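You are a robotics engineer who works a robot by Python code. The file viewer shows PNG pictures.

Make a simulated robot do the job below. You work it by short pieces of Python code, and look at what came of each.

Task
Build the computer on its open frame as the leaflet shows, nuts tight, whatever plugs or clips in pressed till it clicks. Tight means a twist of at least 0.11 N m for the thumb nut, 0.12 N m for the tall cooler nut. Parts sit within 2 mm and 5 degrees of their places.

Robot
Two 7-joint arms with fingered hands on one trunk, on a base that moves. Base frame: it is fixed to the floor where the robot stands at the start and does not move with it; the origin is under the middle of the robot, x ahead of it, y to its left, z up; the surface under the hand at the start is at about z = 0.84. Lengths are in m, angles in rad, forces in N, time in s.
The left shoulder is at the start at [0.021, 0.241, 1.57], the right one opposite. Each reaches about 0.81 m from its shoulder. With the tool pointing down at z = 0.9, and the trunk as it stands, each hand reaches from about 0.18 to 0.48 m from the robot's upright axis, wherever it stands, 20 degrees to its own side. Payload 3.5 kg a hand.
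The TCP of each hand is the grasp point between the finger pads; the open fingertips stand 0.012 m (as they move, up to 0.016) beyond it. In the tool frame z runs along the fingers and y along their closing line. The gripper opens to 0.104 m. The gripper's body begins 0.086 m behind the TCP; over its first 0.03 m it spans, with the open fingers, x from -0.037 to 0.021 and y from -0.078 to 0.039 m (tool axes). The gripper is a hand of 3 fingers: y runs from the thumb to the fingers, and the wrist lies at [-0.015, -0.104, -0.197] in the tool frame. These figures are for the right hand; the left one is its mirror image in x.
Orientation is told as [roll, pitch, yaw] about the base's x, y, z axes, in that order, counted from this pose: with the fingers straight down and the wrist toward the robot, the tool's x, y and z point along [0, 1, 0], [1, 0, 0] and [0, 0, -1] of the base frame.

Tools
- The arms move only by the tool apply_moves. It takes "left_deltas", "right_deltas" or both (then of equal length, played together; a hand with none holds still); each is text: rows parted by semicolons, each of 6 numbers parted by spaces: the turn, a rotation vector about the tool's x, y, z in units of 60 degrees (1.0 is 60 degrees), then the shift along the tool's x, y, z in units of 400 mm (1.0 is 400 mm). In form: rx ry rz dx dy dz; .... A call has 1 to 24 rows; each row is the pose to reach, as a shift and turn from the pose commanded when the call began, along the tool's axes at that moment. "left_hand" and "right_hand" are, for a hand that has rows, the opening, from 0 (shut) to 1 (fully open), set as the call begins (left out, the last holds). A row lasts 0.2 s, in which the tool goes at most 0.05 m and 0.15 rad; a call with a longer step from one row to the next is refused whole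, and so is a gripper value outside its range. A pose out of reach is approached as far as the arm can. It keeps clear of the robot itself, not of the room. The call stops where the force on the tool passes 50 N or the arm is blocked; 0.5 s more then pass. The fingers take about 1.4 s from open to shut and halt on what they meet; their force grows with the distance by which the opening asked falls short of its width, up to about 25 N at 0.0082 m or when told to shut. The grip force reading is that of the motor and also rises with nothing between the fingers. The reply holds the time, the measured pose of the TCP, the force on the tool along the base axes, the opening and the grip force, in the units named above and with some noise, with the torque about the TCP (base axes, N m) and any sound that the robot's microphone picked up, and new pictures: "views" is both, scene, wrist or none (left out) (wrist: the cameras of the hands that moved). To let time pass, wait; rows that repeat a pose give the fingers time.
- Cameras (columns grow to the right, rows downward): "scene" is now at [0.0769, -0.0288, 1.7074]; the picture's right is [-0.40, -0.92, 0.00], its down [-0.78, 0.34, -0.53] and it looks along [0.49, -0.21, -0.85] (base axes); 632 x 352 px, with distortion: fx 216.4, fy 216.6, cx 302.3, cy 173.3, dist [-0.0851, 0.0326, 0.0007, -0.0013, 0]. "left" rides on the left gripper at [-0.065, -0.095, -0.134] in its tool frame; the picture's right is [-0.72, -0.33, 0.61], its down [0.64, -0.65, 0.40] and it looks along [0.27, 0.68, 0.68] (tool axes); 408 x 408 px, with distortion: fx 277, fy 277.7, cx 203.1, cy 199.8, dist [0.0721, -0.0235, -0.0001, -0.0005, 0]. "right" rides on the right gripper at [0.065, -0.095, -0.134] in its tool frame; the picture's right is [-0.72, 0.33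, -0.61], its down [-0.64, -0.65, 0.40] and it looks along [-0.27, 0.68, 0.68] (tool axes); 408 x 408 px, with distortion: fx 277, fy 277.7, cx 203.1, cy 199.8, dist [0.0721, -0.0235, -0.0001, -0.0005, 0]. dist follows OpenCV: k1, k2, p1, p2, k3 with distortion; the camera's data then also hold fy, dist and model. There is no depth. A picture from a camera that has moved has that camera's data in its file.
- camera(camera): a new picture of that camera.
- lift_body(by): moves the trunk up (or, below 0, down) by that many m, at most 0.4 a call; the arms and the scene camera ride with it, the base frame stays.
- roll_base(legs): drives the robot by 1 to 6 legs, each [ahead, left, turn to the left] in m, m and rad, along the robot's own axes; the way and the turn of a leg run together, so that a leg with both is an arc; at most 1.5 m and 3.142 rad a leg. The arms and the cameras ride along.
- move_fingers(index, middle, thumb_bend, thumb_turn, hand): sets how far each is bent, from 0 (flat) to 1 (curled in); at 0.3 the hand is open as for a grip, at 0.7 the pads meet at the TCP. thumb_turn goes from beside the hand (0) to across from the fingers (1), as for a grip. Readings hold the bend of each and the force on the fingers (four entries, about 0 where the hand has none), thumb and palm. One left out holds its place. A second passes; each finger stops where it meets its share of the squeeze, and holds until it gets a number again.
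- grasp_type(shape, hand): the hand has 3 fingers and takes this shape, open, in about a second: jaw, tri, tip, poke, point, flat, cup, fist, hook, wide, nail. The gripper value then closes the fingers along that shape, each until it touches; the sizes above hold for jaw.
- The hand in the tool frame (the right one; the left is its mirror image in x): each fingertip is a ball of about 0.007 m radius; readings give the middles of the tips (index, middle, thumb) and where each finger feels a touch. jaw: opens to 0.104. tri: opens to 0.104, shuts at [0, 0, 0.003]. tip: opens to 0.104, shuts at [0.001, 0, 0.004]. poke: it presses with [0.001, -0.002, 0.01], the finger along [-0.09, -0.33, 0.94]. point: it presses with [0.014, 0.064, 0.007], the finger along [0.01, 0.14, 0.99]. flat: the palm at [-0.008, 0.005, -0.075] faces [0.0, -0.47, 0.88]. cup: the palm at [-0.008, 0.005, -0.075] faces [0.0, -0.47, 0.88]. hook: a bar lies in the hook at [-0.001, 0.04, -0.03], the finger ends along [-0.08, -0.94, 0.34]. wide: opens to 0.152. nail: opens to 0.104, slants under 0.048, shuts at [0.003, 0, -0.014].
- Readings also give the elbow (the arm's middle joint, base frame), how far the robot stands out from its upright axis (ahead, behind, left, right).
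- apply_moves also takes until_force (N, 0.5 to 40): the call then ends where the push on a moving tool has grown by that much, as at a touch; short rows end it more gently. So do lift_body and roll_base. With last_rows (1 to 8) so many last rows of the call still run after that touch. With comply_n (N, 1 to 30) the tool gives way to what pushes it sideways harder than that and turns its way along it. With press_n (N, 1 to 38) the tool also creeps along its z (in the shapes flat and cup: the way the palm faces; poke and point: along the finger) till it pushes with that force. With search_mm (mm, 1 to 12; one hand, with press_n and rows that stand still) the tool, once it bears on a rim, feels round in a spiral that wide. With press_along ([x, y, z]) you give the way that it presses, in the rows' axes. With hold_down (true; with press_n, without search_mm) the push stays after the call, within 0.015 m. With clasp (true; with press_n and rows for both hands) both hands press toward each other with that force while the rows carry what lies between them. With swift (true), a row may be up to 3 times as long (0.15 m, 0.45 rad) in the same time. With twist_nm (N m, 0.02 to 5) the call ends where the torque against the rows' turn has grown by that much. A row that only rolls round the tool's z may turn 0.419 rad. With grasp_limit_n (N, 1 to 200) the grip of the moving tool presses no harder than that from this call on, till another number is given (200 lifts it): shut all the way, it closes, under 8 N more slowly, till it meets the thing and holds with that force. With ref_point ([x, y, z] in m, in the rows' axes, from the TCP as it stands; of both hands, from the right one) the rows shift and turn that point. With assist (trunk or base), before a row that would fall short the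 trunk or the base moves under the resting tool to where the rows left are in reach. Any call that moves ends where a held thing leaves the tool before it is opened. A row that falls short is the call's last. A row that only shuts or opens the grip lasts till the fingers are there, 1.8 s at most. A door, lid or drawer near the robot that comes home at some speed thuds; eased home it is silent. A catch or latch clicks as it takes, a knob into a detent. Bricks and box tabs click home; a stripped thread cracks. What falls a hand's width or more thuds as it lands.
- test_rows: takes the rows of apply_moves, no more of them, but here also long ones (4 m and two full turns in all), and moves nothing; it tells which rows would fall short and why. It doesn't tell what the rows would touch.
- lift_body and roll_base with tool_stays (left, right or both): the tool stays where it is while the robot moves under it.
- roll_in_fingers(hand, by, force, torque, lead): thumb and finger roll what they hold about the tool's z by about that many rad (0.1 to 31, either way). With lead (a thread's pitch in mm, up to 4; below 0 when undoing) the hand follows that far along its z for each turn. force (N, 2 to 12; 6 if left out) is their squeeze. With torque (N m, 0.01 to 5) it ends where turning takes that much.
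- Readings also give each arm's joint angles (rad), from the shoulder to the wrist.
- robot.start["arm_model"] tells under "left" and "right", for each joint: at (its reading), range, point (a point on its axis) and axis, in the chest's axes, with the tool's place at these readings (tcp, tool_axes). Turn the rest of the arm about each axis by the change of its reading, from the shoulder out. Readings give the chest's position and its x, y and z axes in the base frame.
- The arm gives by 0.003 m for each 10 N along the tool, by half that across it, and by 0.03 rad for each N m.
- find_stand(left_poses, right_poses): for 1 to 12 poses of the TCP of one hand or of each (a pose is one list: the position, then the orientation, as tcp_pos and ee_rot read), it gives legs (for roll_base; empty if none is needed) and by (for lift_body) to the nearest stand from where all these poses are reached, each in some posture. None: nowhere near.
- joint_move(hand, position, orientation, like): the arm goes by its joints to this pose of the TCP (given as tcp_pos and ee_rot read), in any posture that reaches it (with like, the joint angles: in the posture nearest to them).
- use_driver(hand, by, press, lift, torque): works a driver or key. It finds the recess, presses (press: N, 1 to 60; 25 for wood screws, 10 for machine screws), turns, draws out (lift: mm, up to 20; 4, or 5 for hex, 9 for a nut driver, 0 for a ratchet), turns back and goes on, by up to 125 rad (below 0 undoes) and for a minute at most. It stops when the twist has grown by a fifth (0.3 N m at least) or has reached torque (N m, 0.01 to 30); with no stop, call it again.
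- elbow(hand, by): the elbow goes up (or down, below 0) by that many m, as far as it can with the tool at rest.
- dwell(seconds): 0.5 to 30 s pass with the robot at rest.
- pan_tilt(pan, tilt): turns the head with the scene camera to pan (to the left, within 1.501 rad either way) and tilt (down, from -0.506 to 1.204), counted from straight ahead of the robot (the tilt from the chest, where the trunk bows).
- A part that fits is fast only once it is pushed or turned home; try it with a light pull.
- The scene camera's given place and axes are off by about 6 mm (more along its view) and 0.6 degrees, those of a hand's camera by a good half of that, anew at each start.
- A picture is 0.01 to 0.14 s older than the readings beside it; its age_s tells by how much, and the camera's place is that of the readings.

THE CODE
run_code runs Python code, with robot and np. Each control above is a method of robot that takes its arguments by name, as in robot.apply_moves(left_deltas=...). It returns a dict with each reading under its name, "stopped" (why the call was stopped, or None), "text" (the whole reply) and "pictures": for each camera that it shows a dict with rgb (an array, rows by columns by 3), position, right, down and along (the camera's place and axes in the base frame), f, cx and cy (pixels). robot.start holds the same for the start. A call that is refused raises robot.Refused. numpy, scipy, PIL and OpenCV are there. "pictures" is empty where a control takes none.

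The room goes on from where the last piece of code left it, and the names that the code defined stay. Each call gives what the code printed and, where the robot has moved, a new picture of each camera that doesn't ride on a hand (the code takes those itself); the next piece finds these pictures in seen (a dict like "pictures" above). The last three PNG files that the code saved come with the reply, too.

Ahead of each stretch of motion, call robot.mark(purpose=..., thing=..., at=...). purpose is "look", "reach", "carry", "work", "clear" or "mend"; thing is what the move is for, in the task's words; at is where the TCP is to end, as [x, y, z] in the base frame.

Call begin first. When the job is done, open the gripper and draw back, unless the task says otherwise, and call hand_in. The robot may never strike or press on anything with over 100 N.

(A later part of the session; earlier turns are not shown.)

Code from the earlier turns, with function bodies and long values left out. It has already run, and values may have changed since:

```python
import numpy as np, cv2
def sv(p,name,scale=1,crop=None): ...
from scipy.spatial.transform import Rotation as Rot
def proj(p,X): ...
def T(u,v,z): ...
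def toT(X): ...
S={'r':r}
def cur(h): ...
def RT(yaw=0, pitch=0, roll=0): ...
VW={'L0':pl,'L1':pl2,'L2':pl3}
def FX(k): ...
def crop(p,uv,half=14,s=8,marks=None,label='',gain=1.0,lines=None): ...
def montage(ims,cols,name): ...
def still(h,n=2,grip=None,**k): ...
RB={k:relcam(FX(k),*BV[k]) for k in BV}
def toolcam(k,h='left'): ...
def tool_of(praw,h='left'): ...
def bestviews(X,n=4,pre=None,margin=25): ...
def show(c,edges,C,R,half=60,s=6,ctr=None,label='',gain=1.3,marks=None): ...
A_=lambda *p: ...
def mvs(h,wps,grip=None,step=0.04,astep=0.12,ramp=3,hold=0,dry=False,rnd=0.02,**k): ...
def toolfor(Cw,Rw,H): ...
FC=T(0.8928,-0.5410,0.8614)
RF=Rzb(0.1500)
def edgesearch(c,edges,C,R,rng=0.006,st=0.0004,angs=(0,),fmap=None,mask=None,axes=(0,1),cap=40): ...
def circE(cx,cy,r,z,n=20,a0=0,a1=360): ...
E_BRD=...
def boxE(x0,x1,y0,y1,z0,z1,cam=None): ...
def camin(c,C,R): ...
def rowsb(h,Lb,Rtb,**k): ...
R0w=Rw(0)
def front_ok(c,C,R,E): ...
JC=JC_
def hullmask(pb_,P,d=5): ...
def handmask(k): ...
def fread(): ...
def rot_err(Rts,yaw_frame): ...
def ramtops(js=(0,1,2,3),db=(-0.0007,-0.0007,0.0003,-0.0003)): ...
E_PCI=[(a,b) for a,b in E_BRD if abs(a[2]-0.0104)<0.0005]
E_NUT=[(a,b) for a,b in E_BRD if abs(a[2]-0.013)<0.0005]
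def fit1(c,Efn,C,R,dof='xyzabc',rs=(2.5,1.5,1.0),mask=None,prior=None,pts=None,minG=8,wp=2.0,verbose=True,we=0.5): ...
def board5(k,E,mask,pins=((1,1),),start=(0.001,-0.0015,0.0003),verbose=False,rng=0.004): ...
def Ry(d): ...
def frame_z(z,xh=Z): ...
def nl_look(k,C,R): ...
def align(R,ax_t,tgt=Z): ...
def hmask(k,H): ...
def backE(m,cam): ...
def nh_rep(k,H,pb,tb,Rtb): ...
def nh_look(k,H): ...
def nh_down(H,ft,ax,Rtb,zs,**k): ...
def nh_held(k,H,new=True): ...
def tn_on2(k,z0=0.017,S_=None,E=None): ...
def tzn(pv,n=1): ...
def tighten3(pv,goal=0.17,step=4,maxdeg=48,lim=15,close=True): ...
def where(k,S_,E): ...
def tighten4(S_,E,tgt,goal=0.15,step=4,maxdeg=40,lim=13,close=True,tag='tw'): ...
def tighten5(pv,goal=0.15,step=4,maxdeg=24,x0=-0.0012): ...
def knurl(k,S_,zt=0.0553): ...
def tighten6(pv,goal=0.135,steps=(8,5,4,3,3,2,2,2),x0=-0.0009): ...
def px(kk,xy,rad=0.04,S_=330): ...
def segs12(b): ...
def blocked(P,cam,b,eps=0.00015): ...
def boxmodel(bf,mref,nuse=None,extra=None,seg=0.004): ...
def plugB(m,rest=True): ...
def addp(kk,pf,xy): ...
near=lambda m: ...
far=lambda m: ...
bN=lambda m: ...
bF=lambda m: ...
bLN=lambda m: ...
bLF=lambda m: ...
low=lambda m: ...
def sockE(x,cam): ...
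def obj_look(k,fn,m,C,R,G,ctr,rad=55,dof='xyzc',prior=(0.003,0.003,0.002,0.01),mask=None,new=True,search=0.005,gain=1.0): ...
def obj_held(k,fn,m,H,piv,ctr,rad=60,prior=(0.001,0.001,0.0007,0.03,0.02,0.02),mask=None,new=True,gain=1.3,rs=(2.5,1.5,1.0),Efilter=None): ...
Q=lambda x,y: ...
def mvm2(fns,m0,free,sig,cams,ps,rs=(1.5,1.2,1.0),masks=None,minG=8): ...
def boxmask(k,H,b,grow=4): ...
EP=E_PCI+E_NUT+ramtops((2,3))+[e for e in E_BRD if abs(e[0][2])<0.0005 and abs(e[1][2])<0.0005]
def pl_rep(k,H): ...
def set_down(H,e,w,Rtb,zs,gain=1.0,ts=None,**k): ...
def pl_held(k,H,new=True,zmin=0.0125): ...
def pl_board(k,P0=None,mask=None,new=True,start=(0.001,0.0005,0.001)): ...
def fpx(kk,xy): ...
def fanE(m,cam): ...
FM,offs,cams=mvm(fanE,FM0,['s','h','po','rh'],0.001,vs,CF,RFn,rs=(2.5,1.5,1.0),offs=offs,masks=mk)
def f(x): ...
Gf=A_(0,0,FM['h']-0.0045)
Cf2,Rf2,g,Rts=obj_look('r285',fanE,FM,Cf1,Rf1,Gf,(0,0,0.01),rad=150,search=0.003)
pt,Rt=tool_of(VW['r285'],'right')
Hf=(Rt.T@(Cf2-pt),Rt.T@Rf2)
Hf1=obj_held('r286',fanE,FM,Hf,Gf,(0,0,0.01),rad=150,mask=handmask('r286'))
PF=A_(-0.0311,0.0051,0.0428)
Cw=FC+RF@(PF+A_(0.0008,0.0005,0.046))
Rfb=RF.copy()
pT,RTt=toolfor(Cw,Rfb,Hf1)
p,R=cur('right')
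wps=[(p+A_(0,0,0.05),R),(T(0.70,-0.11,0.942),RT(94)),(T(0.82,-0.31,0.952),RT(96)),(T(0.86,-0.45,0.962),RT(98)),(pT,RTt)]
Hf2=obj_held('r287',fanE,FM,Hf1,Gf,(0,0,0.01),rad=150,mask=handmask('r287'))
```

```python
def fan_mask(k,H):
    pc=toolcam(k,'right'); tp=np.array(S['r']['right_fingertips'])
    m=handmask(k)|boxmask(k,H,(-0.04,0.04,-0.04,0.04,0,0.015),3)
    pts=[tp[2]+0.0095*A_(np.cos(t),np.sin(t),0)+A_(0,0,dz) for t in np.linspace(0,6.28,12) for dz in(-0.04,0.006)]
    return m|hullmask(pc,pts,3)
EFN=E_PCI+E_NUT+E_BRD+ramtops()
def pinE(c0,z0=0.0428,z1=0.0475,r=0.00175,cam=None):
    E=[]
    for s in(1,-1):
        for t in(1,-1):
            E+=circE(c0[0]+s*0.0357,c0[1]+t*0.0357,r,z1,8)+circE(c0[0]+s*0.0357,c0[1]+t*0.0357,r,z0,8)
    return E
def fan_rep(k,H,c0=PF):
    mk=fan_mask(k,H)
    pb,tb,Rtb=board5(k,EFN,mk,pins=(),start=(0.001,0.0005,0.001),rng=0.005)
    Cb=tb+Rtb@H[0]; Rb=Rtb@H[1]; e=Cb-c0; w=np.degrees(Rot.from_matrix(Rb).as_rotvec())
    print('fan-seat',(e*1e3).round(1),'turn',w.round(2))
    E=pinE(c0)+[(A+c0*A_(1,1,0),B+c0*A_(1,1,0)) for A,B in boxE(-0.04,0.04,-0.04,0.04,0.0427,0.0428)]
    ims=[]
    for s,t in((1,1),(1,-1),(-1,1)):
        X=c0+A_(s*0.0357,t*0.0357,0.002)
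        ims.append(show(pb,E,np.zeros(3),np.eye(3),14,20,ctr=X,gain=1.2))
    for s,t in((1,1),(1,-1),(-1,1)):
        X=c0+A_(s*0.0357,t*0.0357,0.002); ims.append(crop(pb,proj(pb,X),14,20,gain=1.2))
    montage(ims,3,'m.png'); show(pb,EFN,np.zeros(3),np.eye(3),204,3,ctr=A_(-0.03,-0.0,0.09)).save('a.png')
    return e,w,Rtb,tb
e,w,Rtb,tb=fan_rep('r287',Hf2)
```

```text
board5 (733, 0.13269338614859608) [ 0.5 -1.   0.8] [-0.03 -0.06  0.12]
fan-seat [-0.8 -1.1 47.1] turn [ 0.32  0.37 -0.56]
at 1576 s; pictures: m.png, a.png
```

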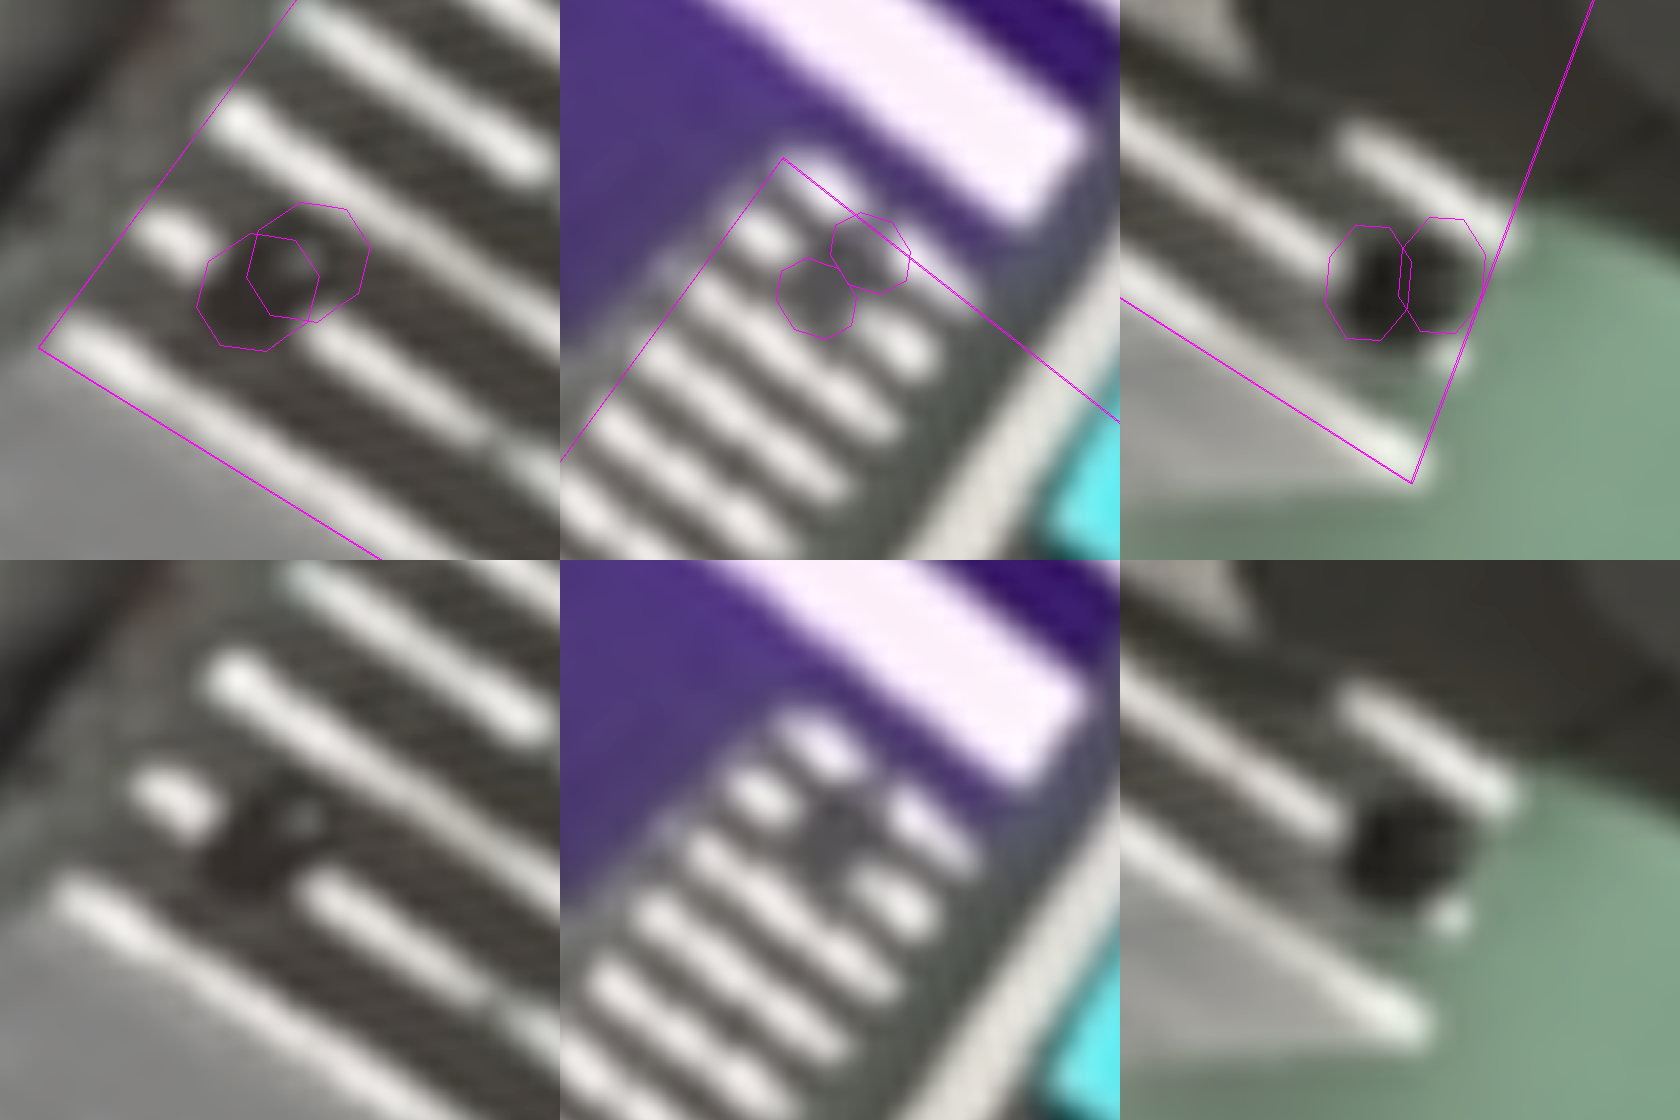

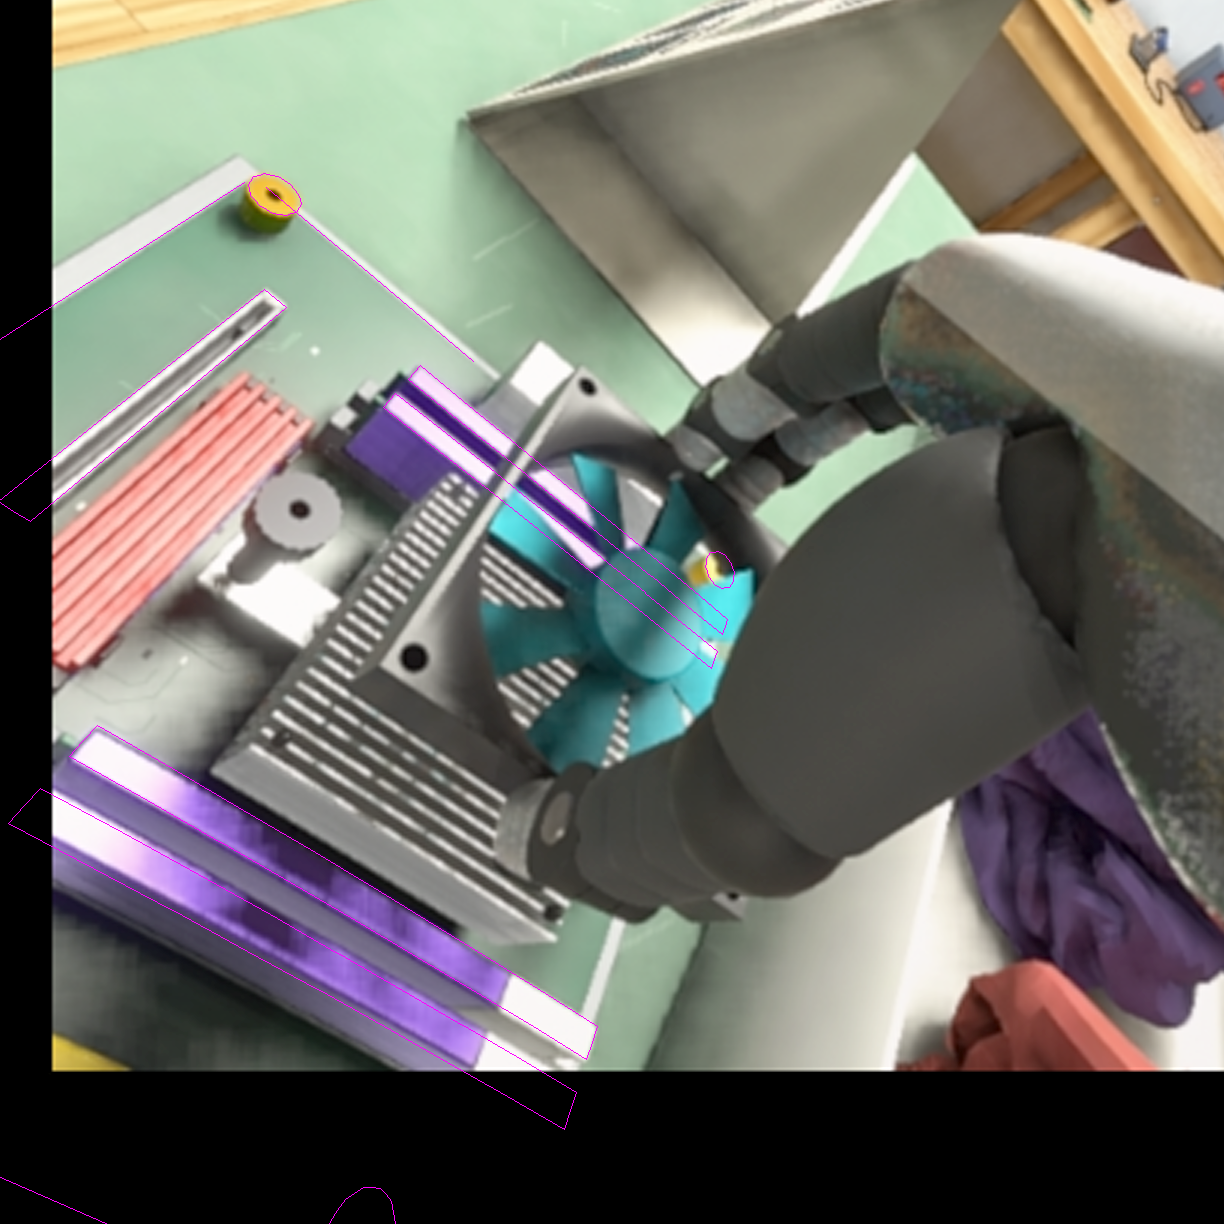

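```python
r=set_down(Hf2,e,w,Rtb,[0.040,0.029,0.019,0.012,0.0095],gain=0.9,until_force=3)
Hf3=obj_held('r288',fanE,FM,Hf2,Gf,(0,0,0.01),rad=150,mask=handmask('r288'))
def fan_rep(k,H,c0=PF):
    mk=fan_mask(k,H)
    pb,tb,Rtb=board5(k,EFN,mk,pins=(),start=(0.001,0.0,0.001),rng=0.005)
    Cb=tb+Rtb@H[0]; Rb=Rtb@H[1]; e=Cb-c0; w=np.degrees(Rot.from_matrix(Rb).as_rotvec())
    print('fan-seat',(e*1e3).round(1),'turn',w.round(2))
    E=[(A+c0*A_(1,1,0),B+c0*A_(1,1,0)) for A,B in boxE(-0.04,0.04,-0.04,0.04,0.0427,0.0428)]+[(Cb+Rb@A,Cb+Rb@B) for A,B in fanE(FM,camin(pb,Cb,Rb))]
    show(pb,front_ok(pb,np.zeros(3),np.eye(3),EFN+E),np.zeros(3),np.eye(3),170,4,ctr=A_(-0.02,0.01,0.05)).save('m.png')
    return e,w,Rtb,tb
e,w,Rtb,tb=fan_rep('r288',Hf3)
```

```text
right T [ 0.8623 -0.538   0.9268] F [-0.7  0.5 -0.9] w 0.0742 gf 17.0 | stop: None | right joints allow a turn about the tool's z of: [0.0, 0.0]
(182, 0.12248665987968375) grip pt [-0.5  2.4  3.5] origin [-0.6  2.3 13.8] turn vs start [-0.5 -0.4 -0.5]
board5 (797, 0.1911381219387827) [ 1.3 -1.3  0.1] [0.17 0.1  0.45]
fan-seat [-1.3  2.3 10.4] turn [-0.37  0.54  0.25]
at 1578 s; pictures: scene, m.png
```

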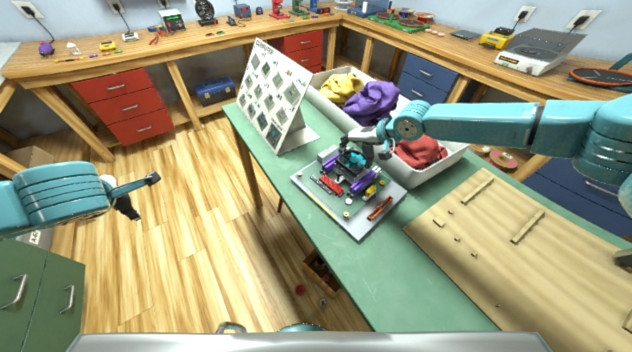

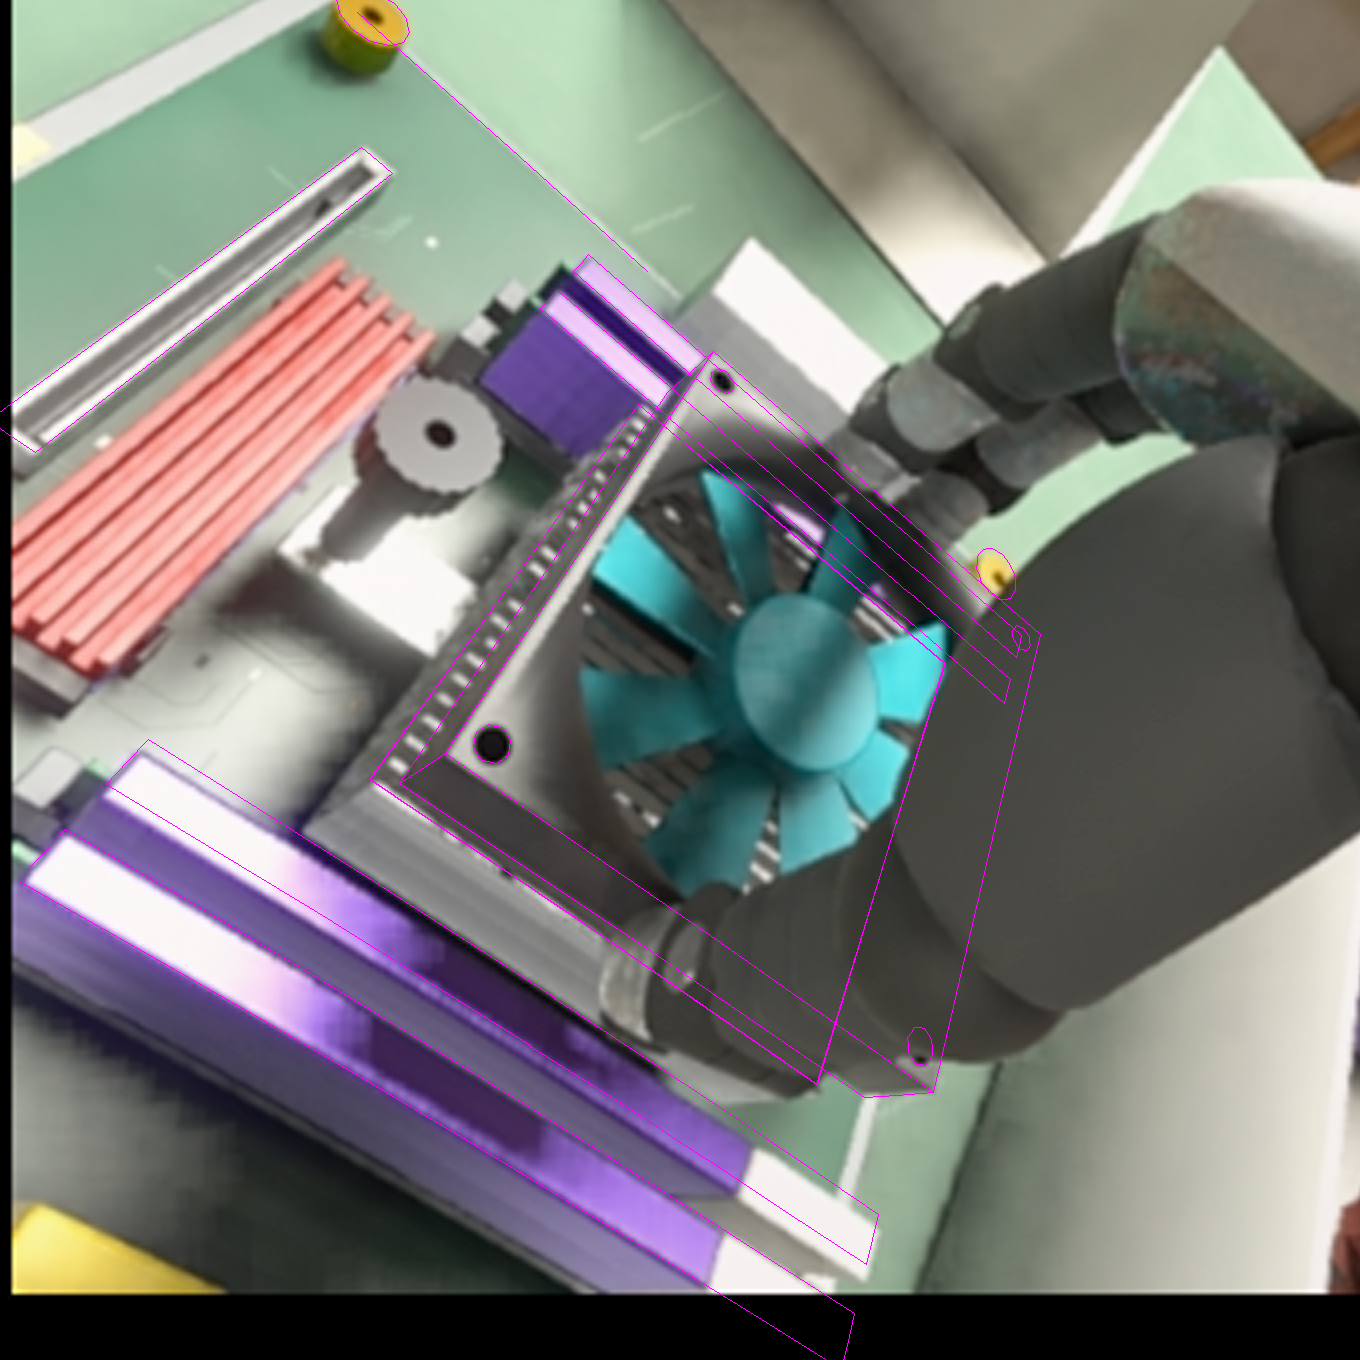

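```python
mk7=fan_mask('r287',Hf2)
pb7,tb7,Rtb7=board5('r287',E_PCI+E_NUT+E_BRD+ramtops((0,1,2)),mk7,pins=(),start=(0.0005,-0.001,0.0008),rng=0.002)
dbs=[-0.0007,-0.0007,0.0003,-0.0003]; Ecal=[]
for j in range(4):
    E=ramtops((j,)); E=front_ok(pb7,np.zeros(3),np.eye(3),E)
    C,R=edgesearch(pb7,E,np.zeros(3),np.eye(3),rng=0.003,st=0.0003,mask=mk7) if j==3 else (np.zeros(3),np.eye(3))
    C,R=fit1(pb7,lambda cam:E,C*A_(0,1,0),R,'xyc',rs=(2,1.5,1.0),prior=[0.001,0.002,0.005],mask=mk7,verbose=False)
    print(j,(C*1e3).round(2),np.degrees(Rot.from_matrix(R).as_rotvec()).round(2),fit1.q)
    Ecal.append([(C+R@A,C+R@B) for A,B in ramtops((j,))])
# tall nut head + cooler top outline
En=circE(0.0314,0.00425,0.0088,0.055,16); C,R=fit1(pb7,lambda cam:En,np.zeros(3),np.eye(3),'xy',rs=(2,1.5,1),prior=[0.002,0.002],mask=mk7,verbose=False); print('nut',(C*1e3).round(2),fit1.q)
En=[(A+C,B+C) for A,B in En]
EFN=E_PCI+E_NUT+E_BRD+sum(Ecal,[])+En
e,w,Rtb,tb=fan_rep('r287',Hf2)
e,w,Rtb,tb=fan_rep('r288',Hf3)
```

```text
board5 (645, 0.10833511790870212) [ 0.5 -0.8  1. ] [-0.04 -0.05  0.12]
0 [-0.23  0.09  0.  ] [ 0.    0.   -0.01] (51, 0.07751580012795427)
1 [ 0.03 -0.51  0.  ] [0. 0. 0.] (54, 0.09436872690891332)
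2 [-0.26  0.02  0.  ] [ 0.    0.   -0.01] (263, 0.21214183037009238)
3 [ 0.   -1.48  0.  ] [ 0.    0.   -0.01] (173, 0.154361050118467)
nut [0.12 0.23 0.  ] (46, 0.2333311486597708)
board5 (865, 0.14042081665417827) [ 0.5 -0.9  0.8] [-0.04 -0.07  0.11]
fan-seat [-0.8 -1.2 47.1] turn [ 0.33  0.38 -0.55]
board5 (931, 0.11841225907404657) [1.  0.1 1. ] [ 0.08 -0.08  0.31]
fan-seat [-1.   0.7  9.6] turn [-0.28  0.71  0.39]
at 1578 s; pictures: m.png
```

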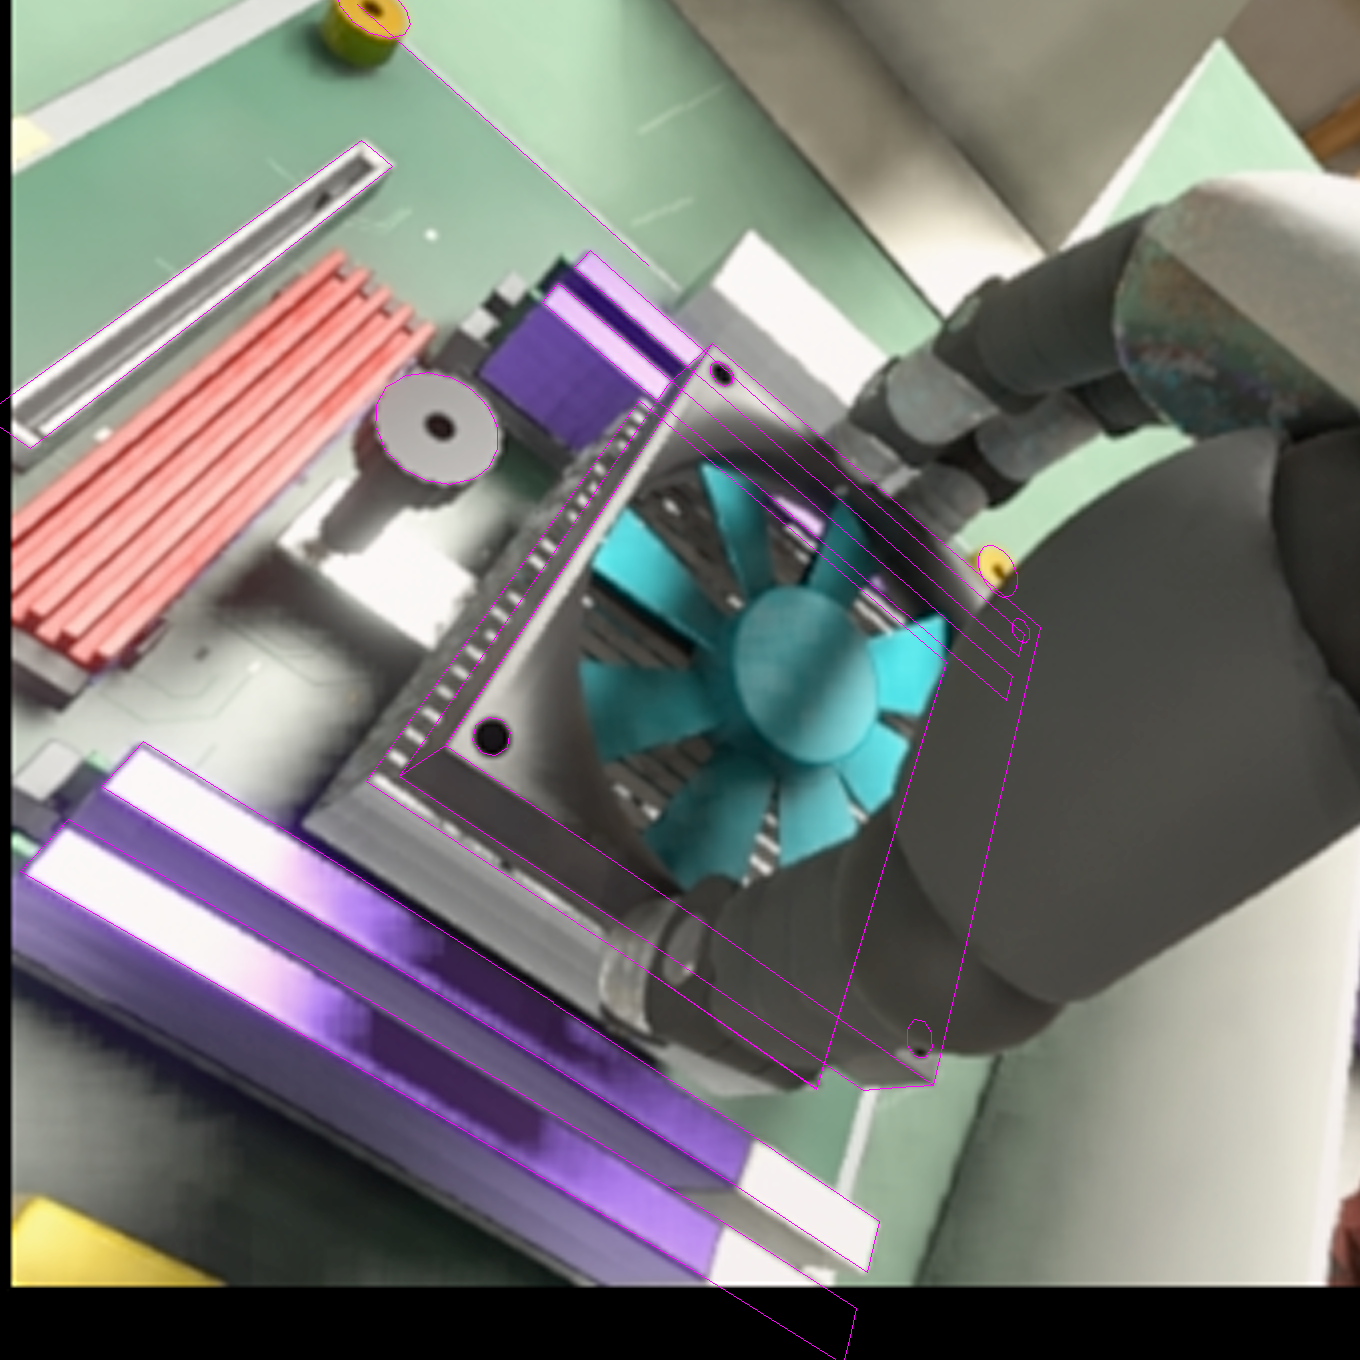

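```python
e2=e*A_(1,0.8,1); w2=w*0.8
r=set_down(Hf3,e2,w2,Rtb,[0.0085,0.007,0.0055,0.004,0.002,0.0],gain=0.8,ts=[0.5,1,1,1,1,1],until_force=2.5); fread()
Hf4=obj_held('r289',fanE,FM,Hf3,Gf,(0,0,0.01),rad=150,mask=handmask('r289'),prior=(0.0007,0.0007,0.0004,0.02,0.02,0.02))
e,w,Rtb,tb=fan_rep('r289',Hf4)
```

```text
right T [ 0.8602 -0.5371  0.9228] F [ 0.4  1.  -0.5] w 0.0742 gf 16.7 | stop: stopped in row 6 (right hand): the force on the tool changed by as much as was asked; the commanded pose now lies on the row's line, as far along as the tool got | right joints allow a turn about the tool's z of: [0.0, 0.0] / stopped in row 6 (right hand): the force on the tool changed by as much as was asked; the commanded pose now lies on the row's line, as far along as the tool got
['right_wrist_force: [0.7, 0.8, -0.5]', 'right_ft_torque: [-0.02, 0.0, 0.01]', 'right_gripper_width: 0.0742', 'right_finger_force: 16.7', 'right_finger forces: [11.1, 5.2, 0.0, 0.0, 16.5, 0.0]', 'right_fingertips: [[0.0072, 0.0451, 0.0037], [-0.0109, 0.0479, 0.0045], [0.0002, -0.0414, 0.0022]]', 'right_touch: [[0.0072, 0.042, 0.0035], [-0.011, 0.042, 0.0043], [0.0003, -0.0377, 0.0033]]']
(174, 0.14168997099637082) grip pt [-0.2  2.   3.3] origin [-0.2  1.8 13.6] turn vs start [0.2 0.7 0.3]
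board5 (922, 0.1351591280059903) [ 0.7 -0.1 -0.1] [ 0.12 -0.11  0.19]
fan-seat [0.4 1.  5.7] turn [ 0.04 -0.7   0.09]
at 1579 s; pictures: scene, m.png
```

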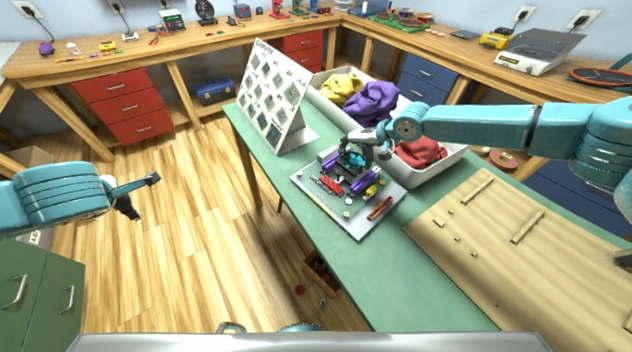

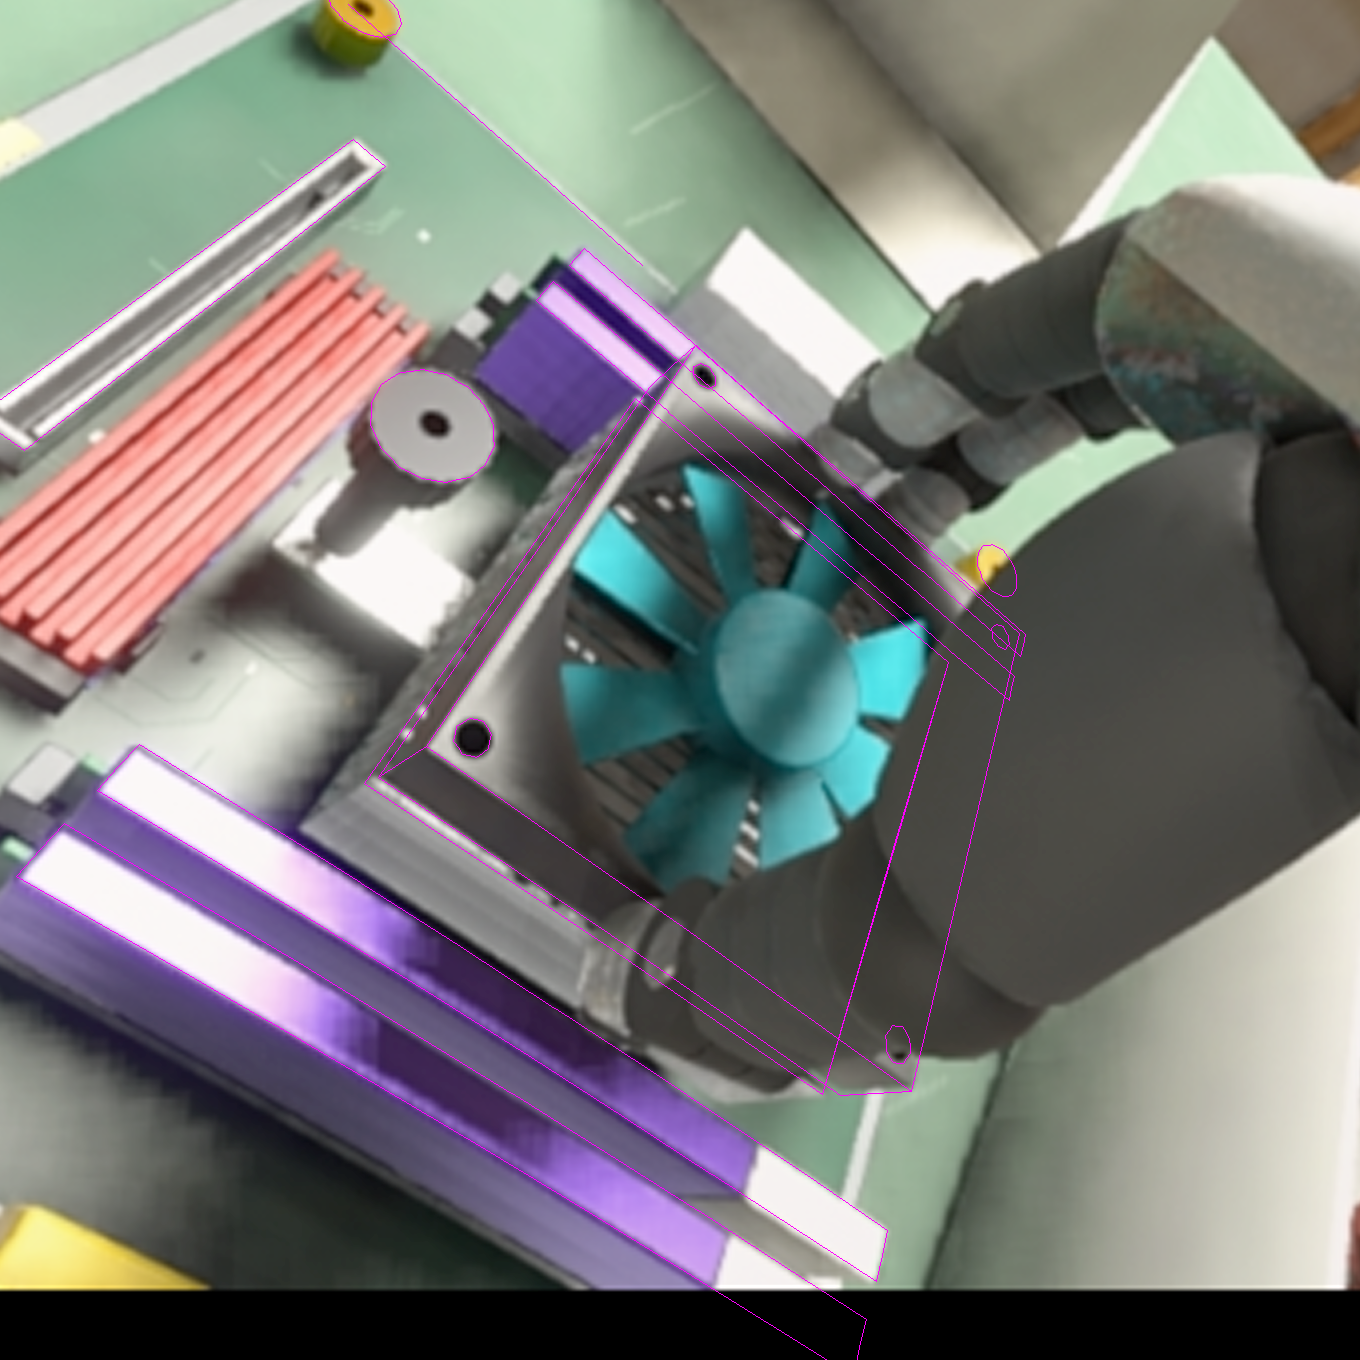

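```python
robot.mark(purpose='work',thing='fan',at=list(map(float,cur('right')[0]-A_(0,0,0.0055))))
r=rowsb('right',[(-0.15,-0.4,0),(-0.3,-0.8,0),(-0.3,-0.8,0),(-0.3,-0.8,0),(-0.3,-0.8,0),(-0.3,-0.8,0)],Rtb,press_n=3); print(r['text'].split('\n')[-3:]); fread()
Hf5=obj_held('r290',fanE,FM,Hf4,Gf,(0,0,0.01),rad=150,mask=handmask('r290'),prior=(0.0007,0.0007,0.0007,0.02,0.02,0.02))
e,w,Rtb,tb=fan_rep('r290',Hf5)
```

```text
right T [ 0.8609 -0.5386  0.9195] F [1.2 1.4 2.8] w 0.0732 gf 17.1 | stop: None | right joints allow a turn about the tool's z of: [0.0, 0.0]
['chest position: [1.1533, -0.5759, 1.245]', 'chest axes: [[-0.778, -0.6205, -0.0984], [0.6235, -0.7818, -0.0001], [-0.0769, -0.0614, 0.9952]]', 'head pan, tilt: [-0.002, 0.85]']
['right_wrist_force: [1.6, 0.9, 2.8]', 'right_mean force: [1.49, 0.4, 1.6]', 'right_ft_torque: [0.05, 0.02, -0.01]', 'right_gripper_width: 0.0732', 'right_finger_force: 17.1', 'right_finger forces: [11.0, 5.1, 0.0, 0.0, 16.6, 0.1]', 'right_fingertips: [[0.0064, 0.0464, 0.0036], [-0.0109, 0.0479, 0.0045], [0.0, -0.0426, 0.0035]]', 'right_touch: [[0.0061, 0.0422, 0.0042], [-0.0106, 0.0418, 0.0034], [0.0003, -0.0376, 0.003]]']
(171, 0.10719142394076052) grip pt [-0.6  2.2  3.5] origin [-0.6  2.1 13.8] turn vs start [-0.5 -0.2  0.2]
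board5 (942, 0.14289735469883047) [ 1.   0.2 -1.1] [ 0.09 -0.1   0.17]
fan-seat [-0.1  0.   2.4] turn [-0.53 -0.49 -0.1 ]
at 1581 s; pictures: scene, m.png
```

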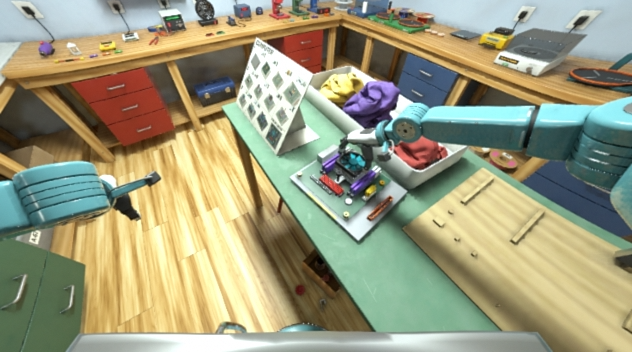

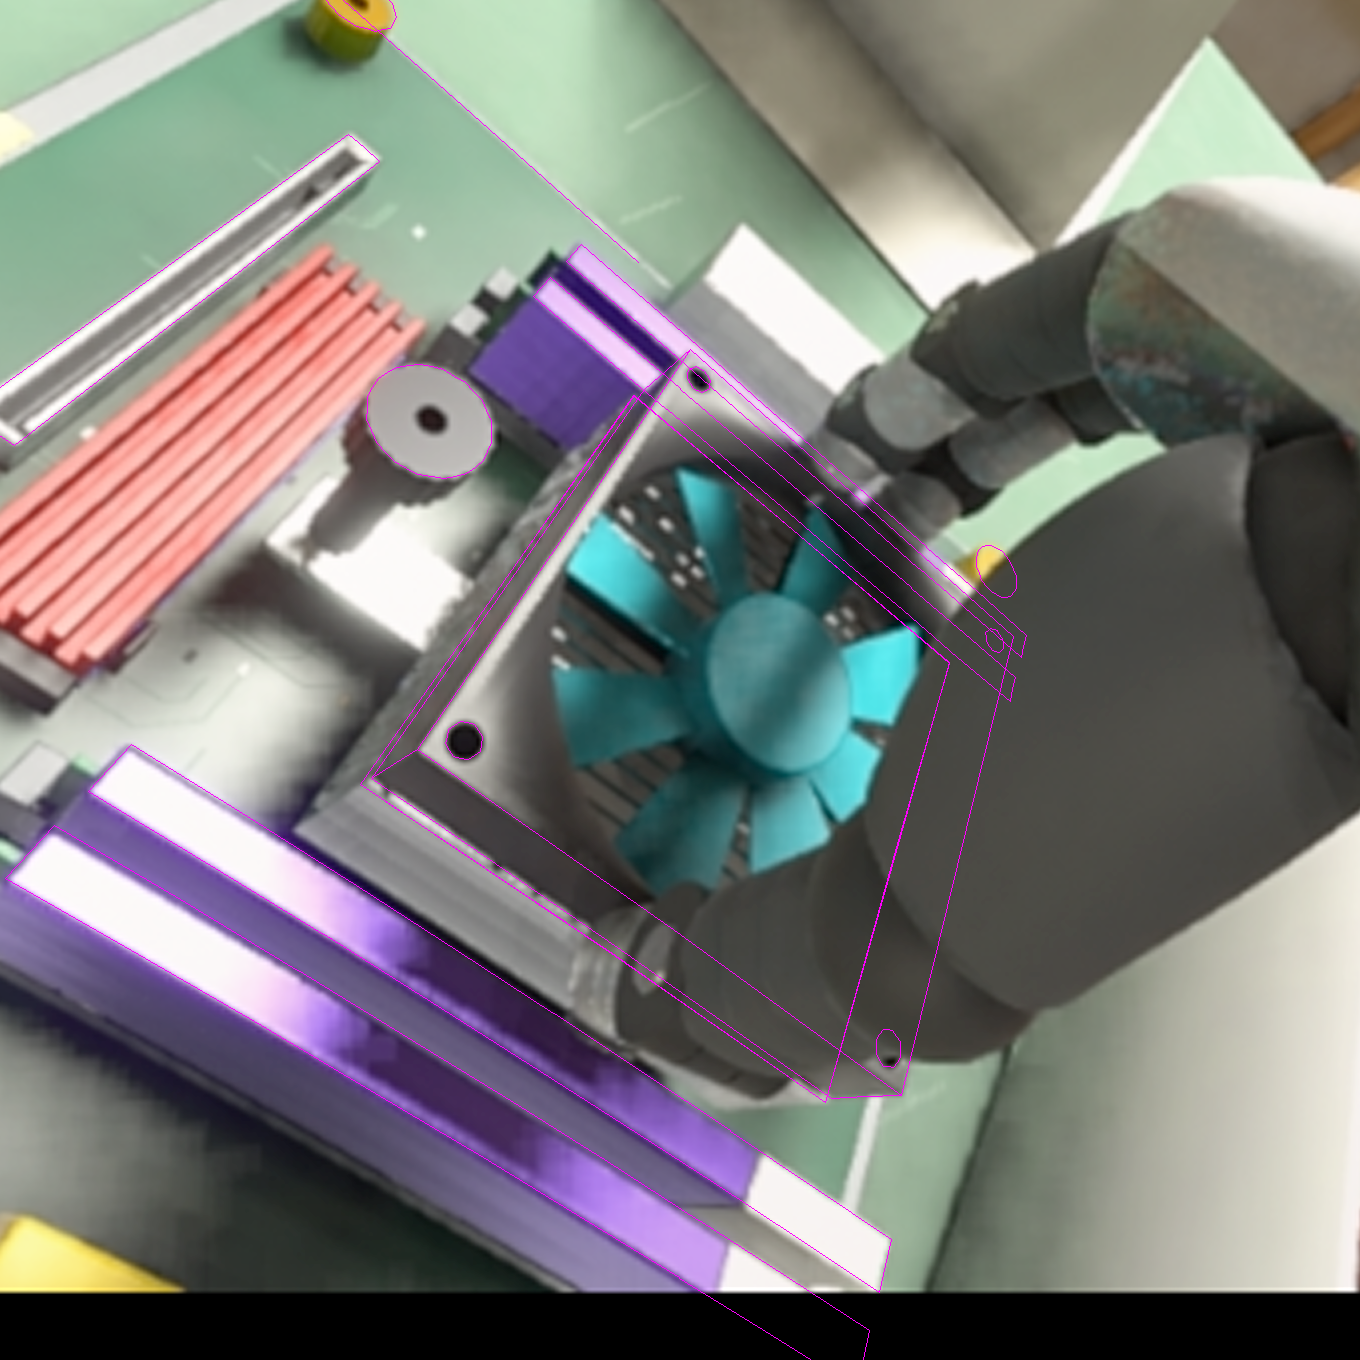

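```python
r=rowsb('right',[(0.05*i,0.2*i,0) for i in range(1,7)]+[(0.3,1.3,0)]*4,Rtb,press_n=12,grasp_limit_n=23); fread()
Hf6=obj_held('r291',fanE,FM,Hf5,Gf,(0,0,0.01),rad=150,mask=handmask('r291'),prior=(0.001,0.001,0.002,0.02,0.02,0.02))
e,w,Rtb,tb=fan_rep('r291',Hf6)
```

```text
>>>> heard: snap
right T [ 0.862  -0.5373  0.9171] F [ 1.3  2.  10.4] w 0.0707 gf 23.3 | stop: None | right joints allow a turn about the tool's z of: [0.0, 0.0] / heard: snap
['right_wrist_force: [1.9, 1.5, 10.4]', 'right_mean force: [1.98, 1.92, 11.38]', 'right_ft_torque: [0.23, -0.06, -0.02]', 'right_gripper_width: 0.0707', 'right_finger_force: 23.3', 'right_finger forces: [13.5, 7.1, 0.0, 0.0, 22.5, 0.0]', 'right_fingertips: [[0.0064, 0.0464, 0.0036], [-0.0118, 0.0461, 0.0049], [0.0, -0.0426, 0.0035]]', 'right_touch: [[0.0061, 0.0415, 0.0039], [-0.0102, 0.0421, 0.0036], [0.0, -0.0378, 0.0028]]']
(184, 0.10457416618585735) grip pt [-0.4  2.2  2.9] origin [-0.5  2.  13.2] turn vs start [ 0.4 -0.1 -0.1]
board5 (961, 0.11016569431382493) [0.5 0.1 0.7] [ 0.07 -0.08  0.12]
fan-seat [0.4 0.5 1.3] turn [-0.16 -0.33 -0.11]
at 1583 s; pictures: scene, m.png
```

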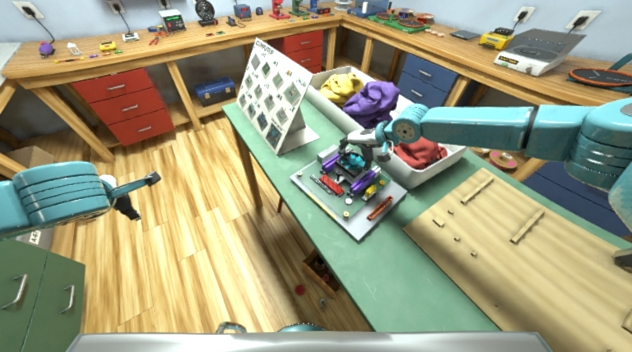

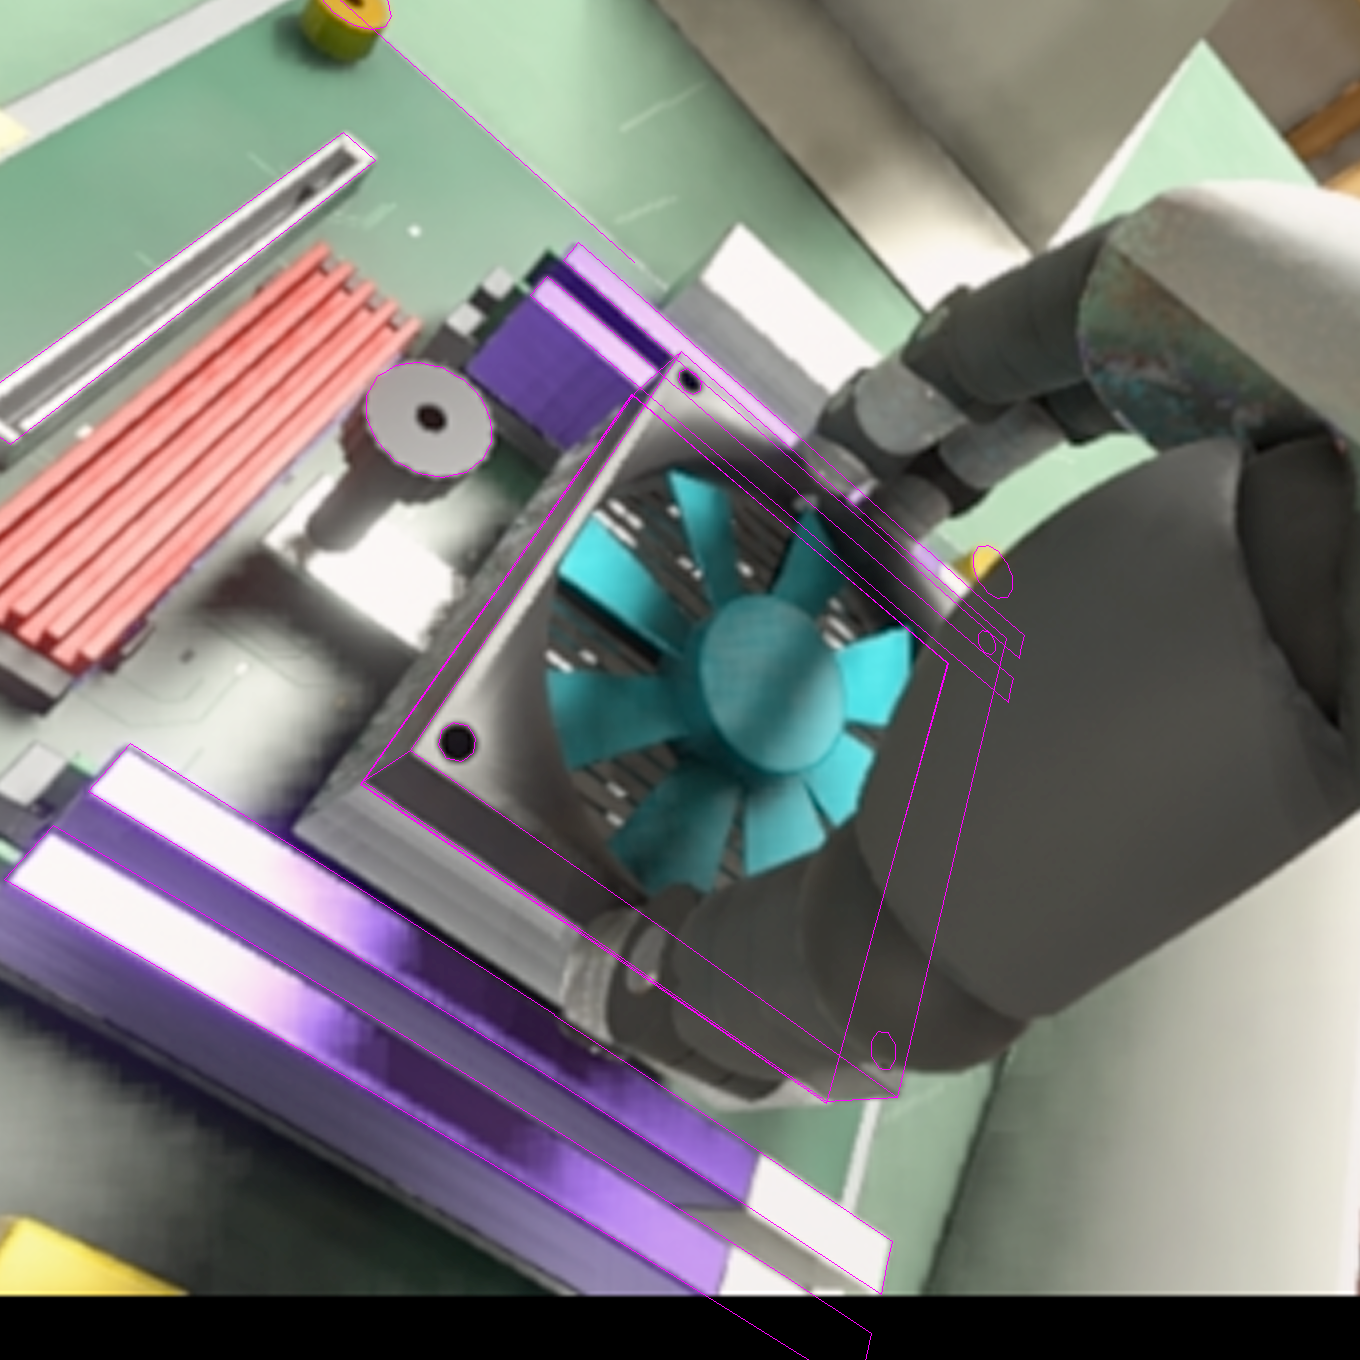

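```python
pb,tb,Rtb_=board5('r283',EP+E_PCI,handmask('r283')|JC,pins=(),start=(0.001,0.0005,0.001),rng=0.005)
X=A_(-0.003,0.148,0.0)
ims=[]
for k in ['r283','r273','r274','r282','r208','r167']:
    if k in RB:
        c=RB[k]; print(k,(c['position']*1e3).round(0),proj(c,X).round(0)); ims.append(crop(c,proj(c,X),90,3.5,gain=1.1) if False else crop(c,proj(c,X),90,3,gain=1.1))
montage(ims,3,'a.png')
Xd=T(0.594,0.167,0.885)
L=bestviews(Xd); print([(round(float(a),3),k) for a,k,_ in L[:24]])
montage([crop(FX(k),uv,90,3,gain=1.2) for a,k,uv in L[:9]],3,'b.png')
```

```text
board5 (450, 0.11347404458725183) [-0.   0.3  2.3] [-0.03  0.02  0.19]
r283 [ 60. 189. 220.] [ 93. 347.]
r273 [ 62. 188. 193.] [114. 349.]
r274 [ 64. 180. 175.] [116. 358.]
r282 [ 61. 188. 177.] [119. 349.]
r167 [ 33. 155. 187.] [ 36. 380.]
[(0.154, 'r17'), (0.185, 'r13'), (0.292, 'r181'), (0.292, 'r182'), (0.303, 'r180'), (0.453, 'M2'), (0.542, 'N24'), (0.544, 'N23'), (0.545, 'r0'), (0.548, 'N19'), (0.548, 'N20'), (0.556, 'N12'), (0.556, 'N13'), (0.579, 'B5'), (0.582, 'B2'), (0.582, 'B1'), (0.588, 'B8'), (0.588, 't'), (0.588, 'B6'), (0.588, 'B7'), (0.981, 'F1'), (1.676, 'L2')]
at 1583 s; pictures: a.png, b.png
```

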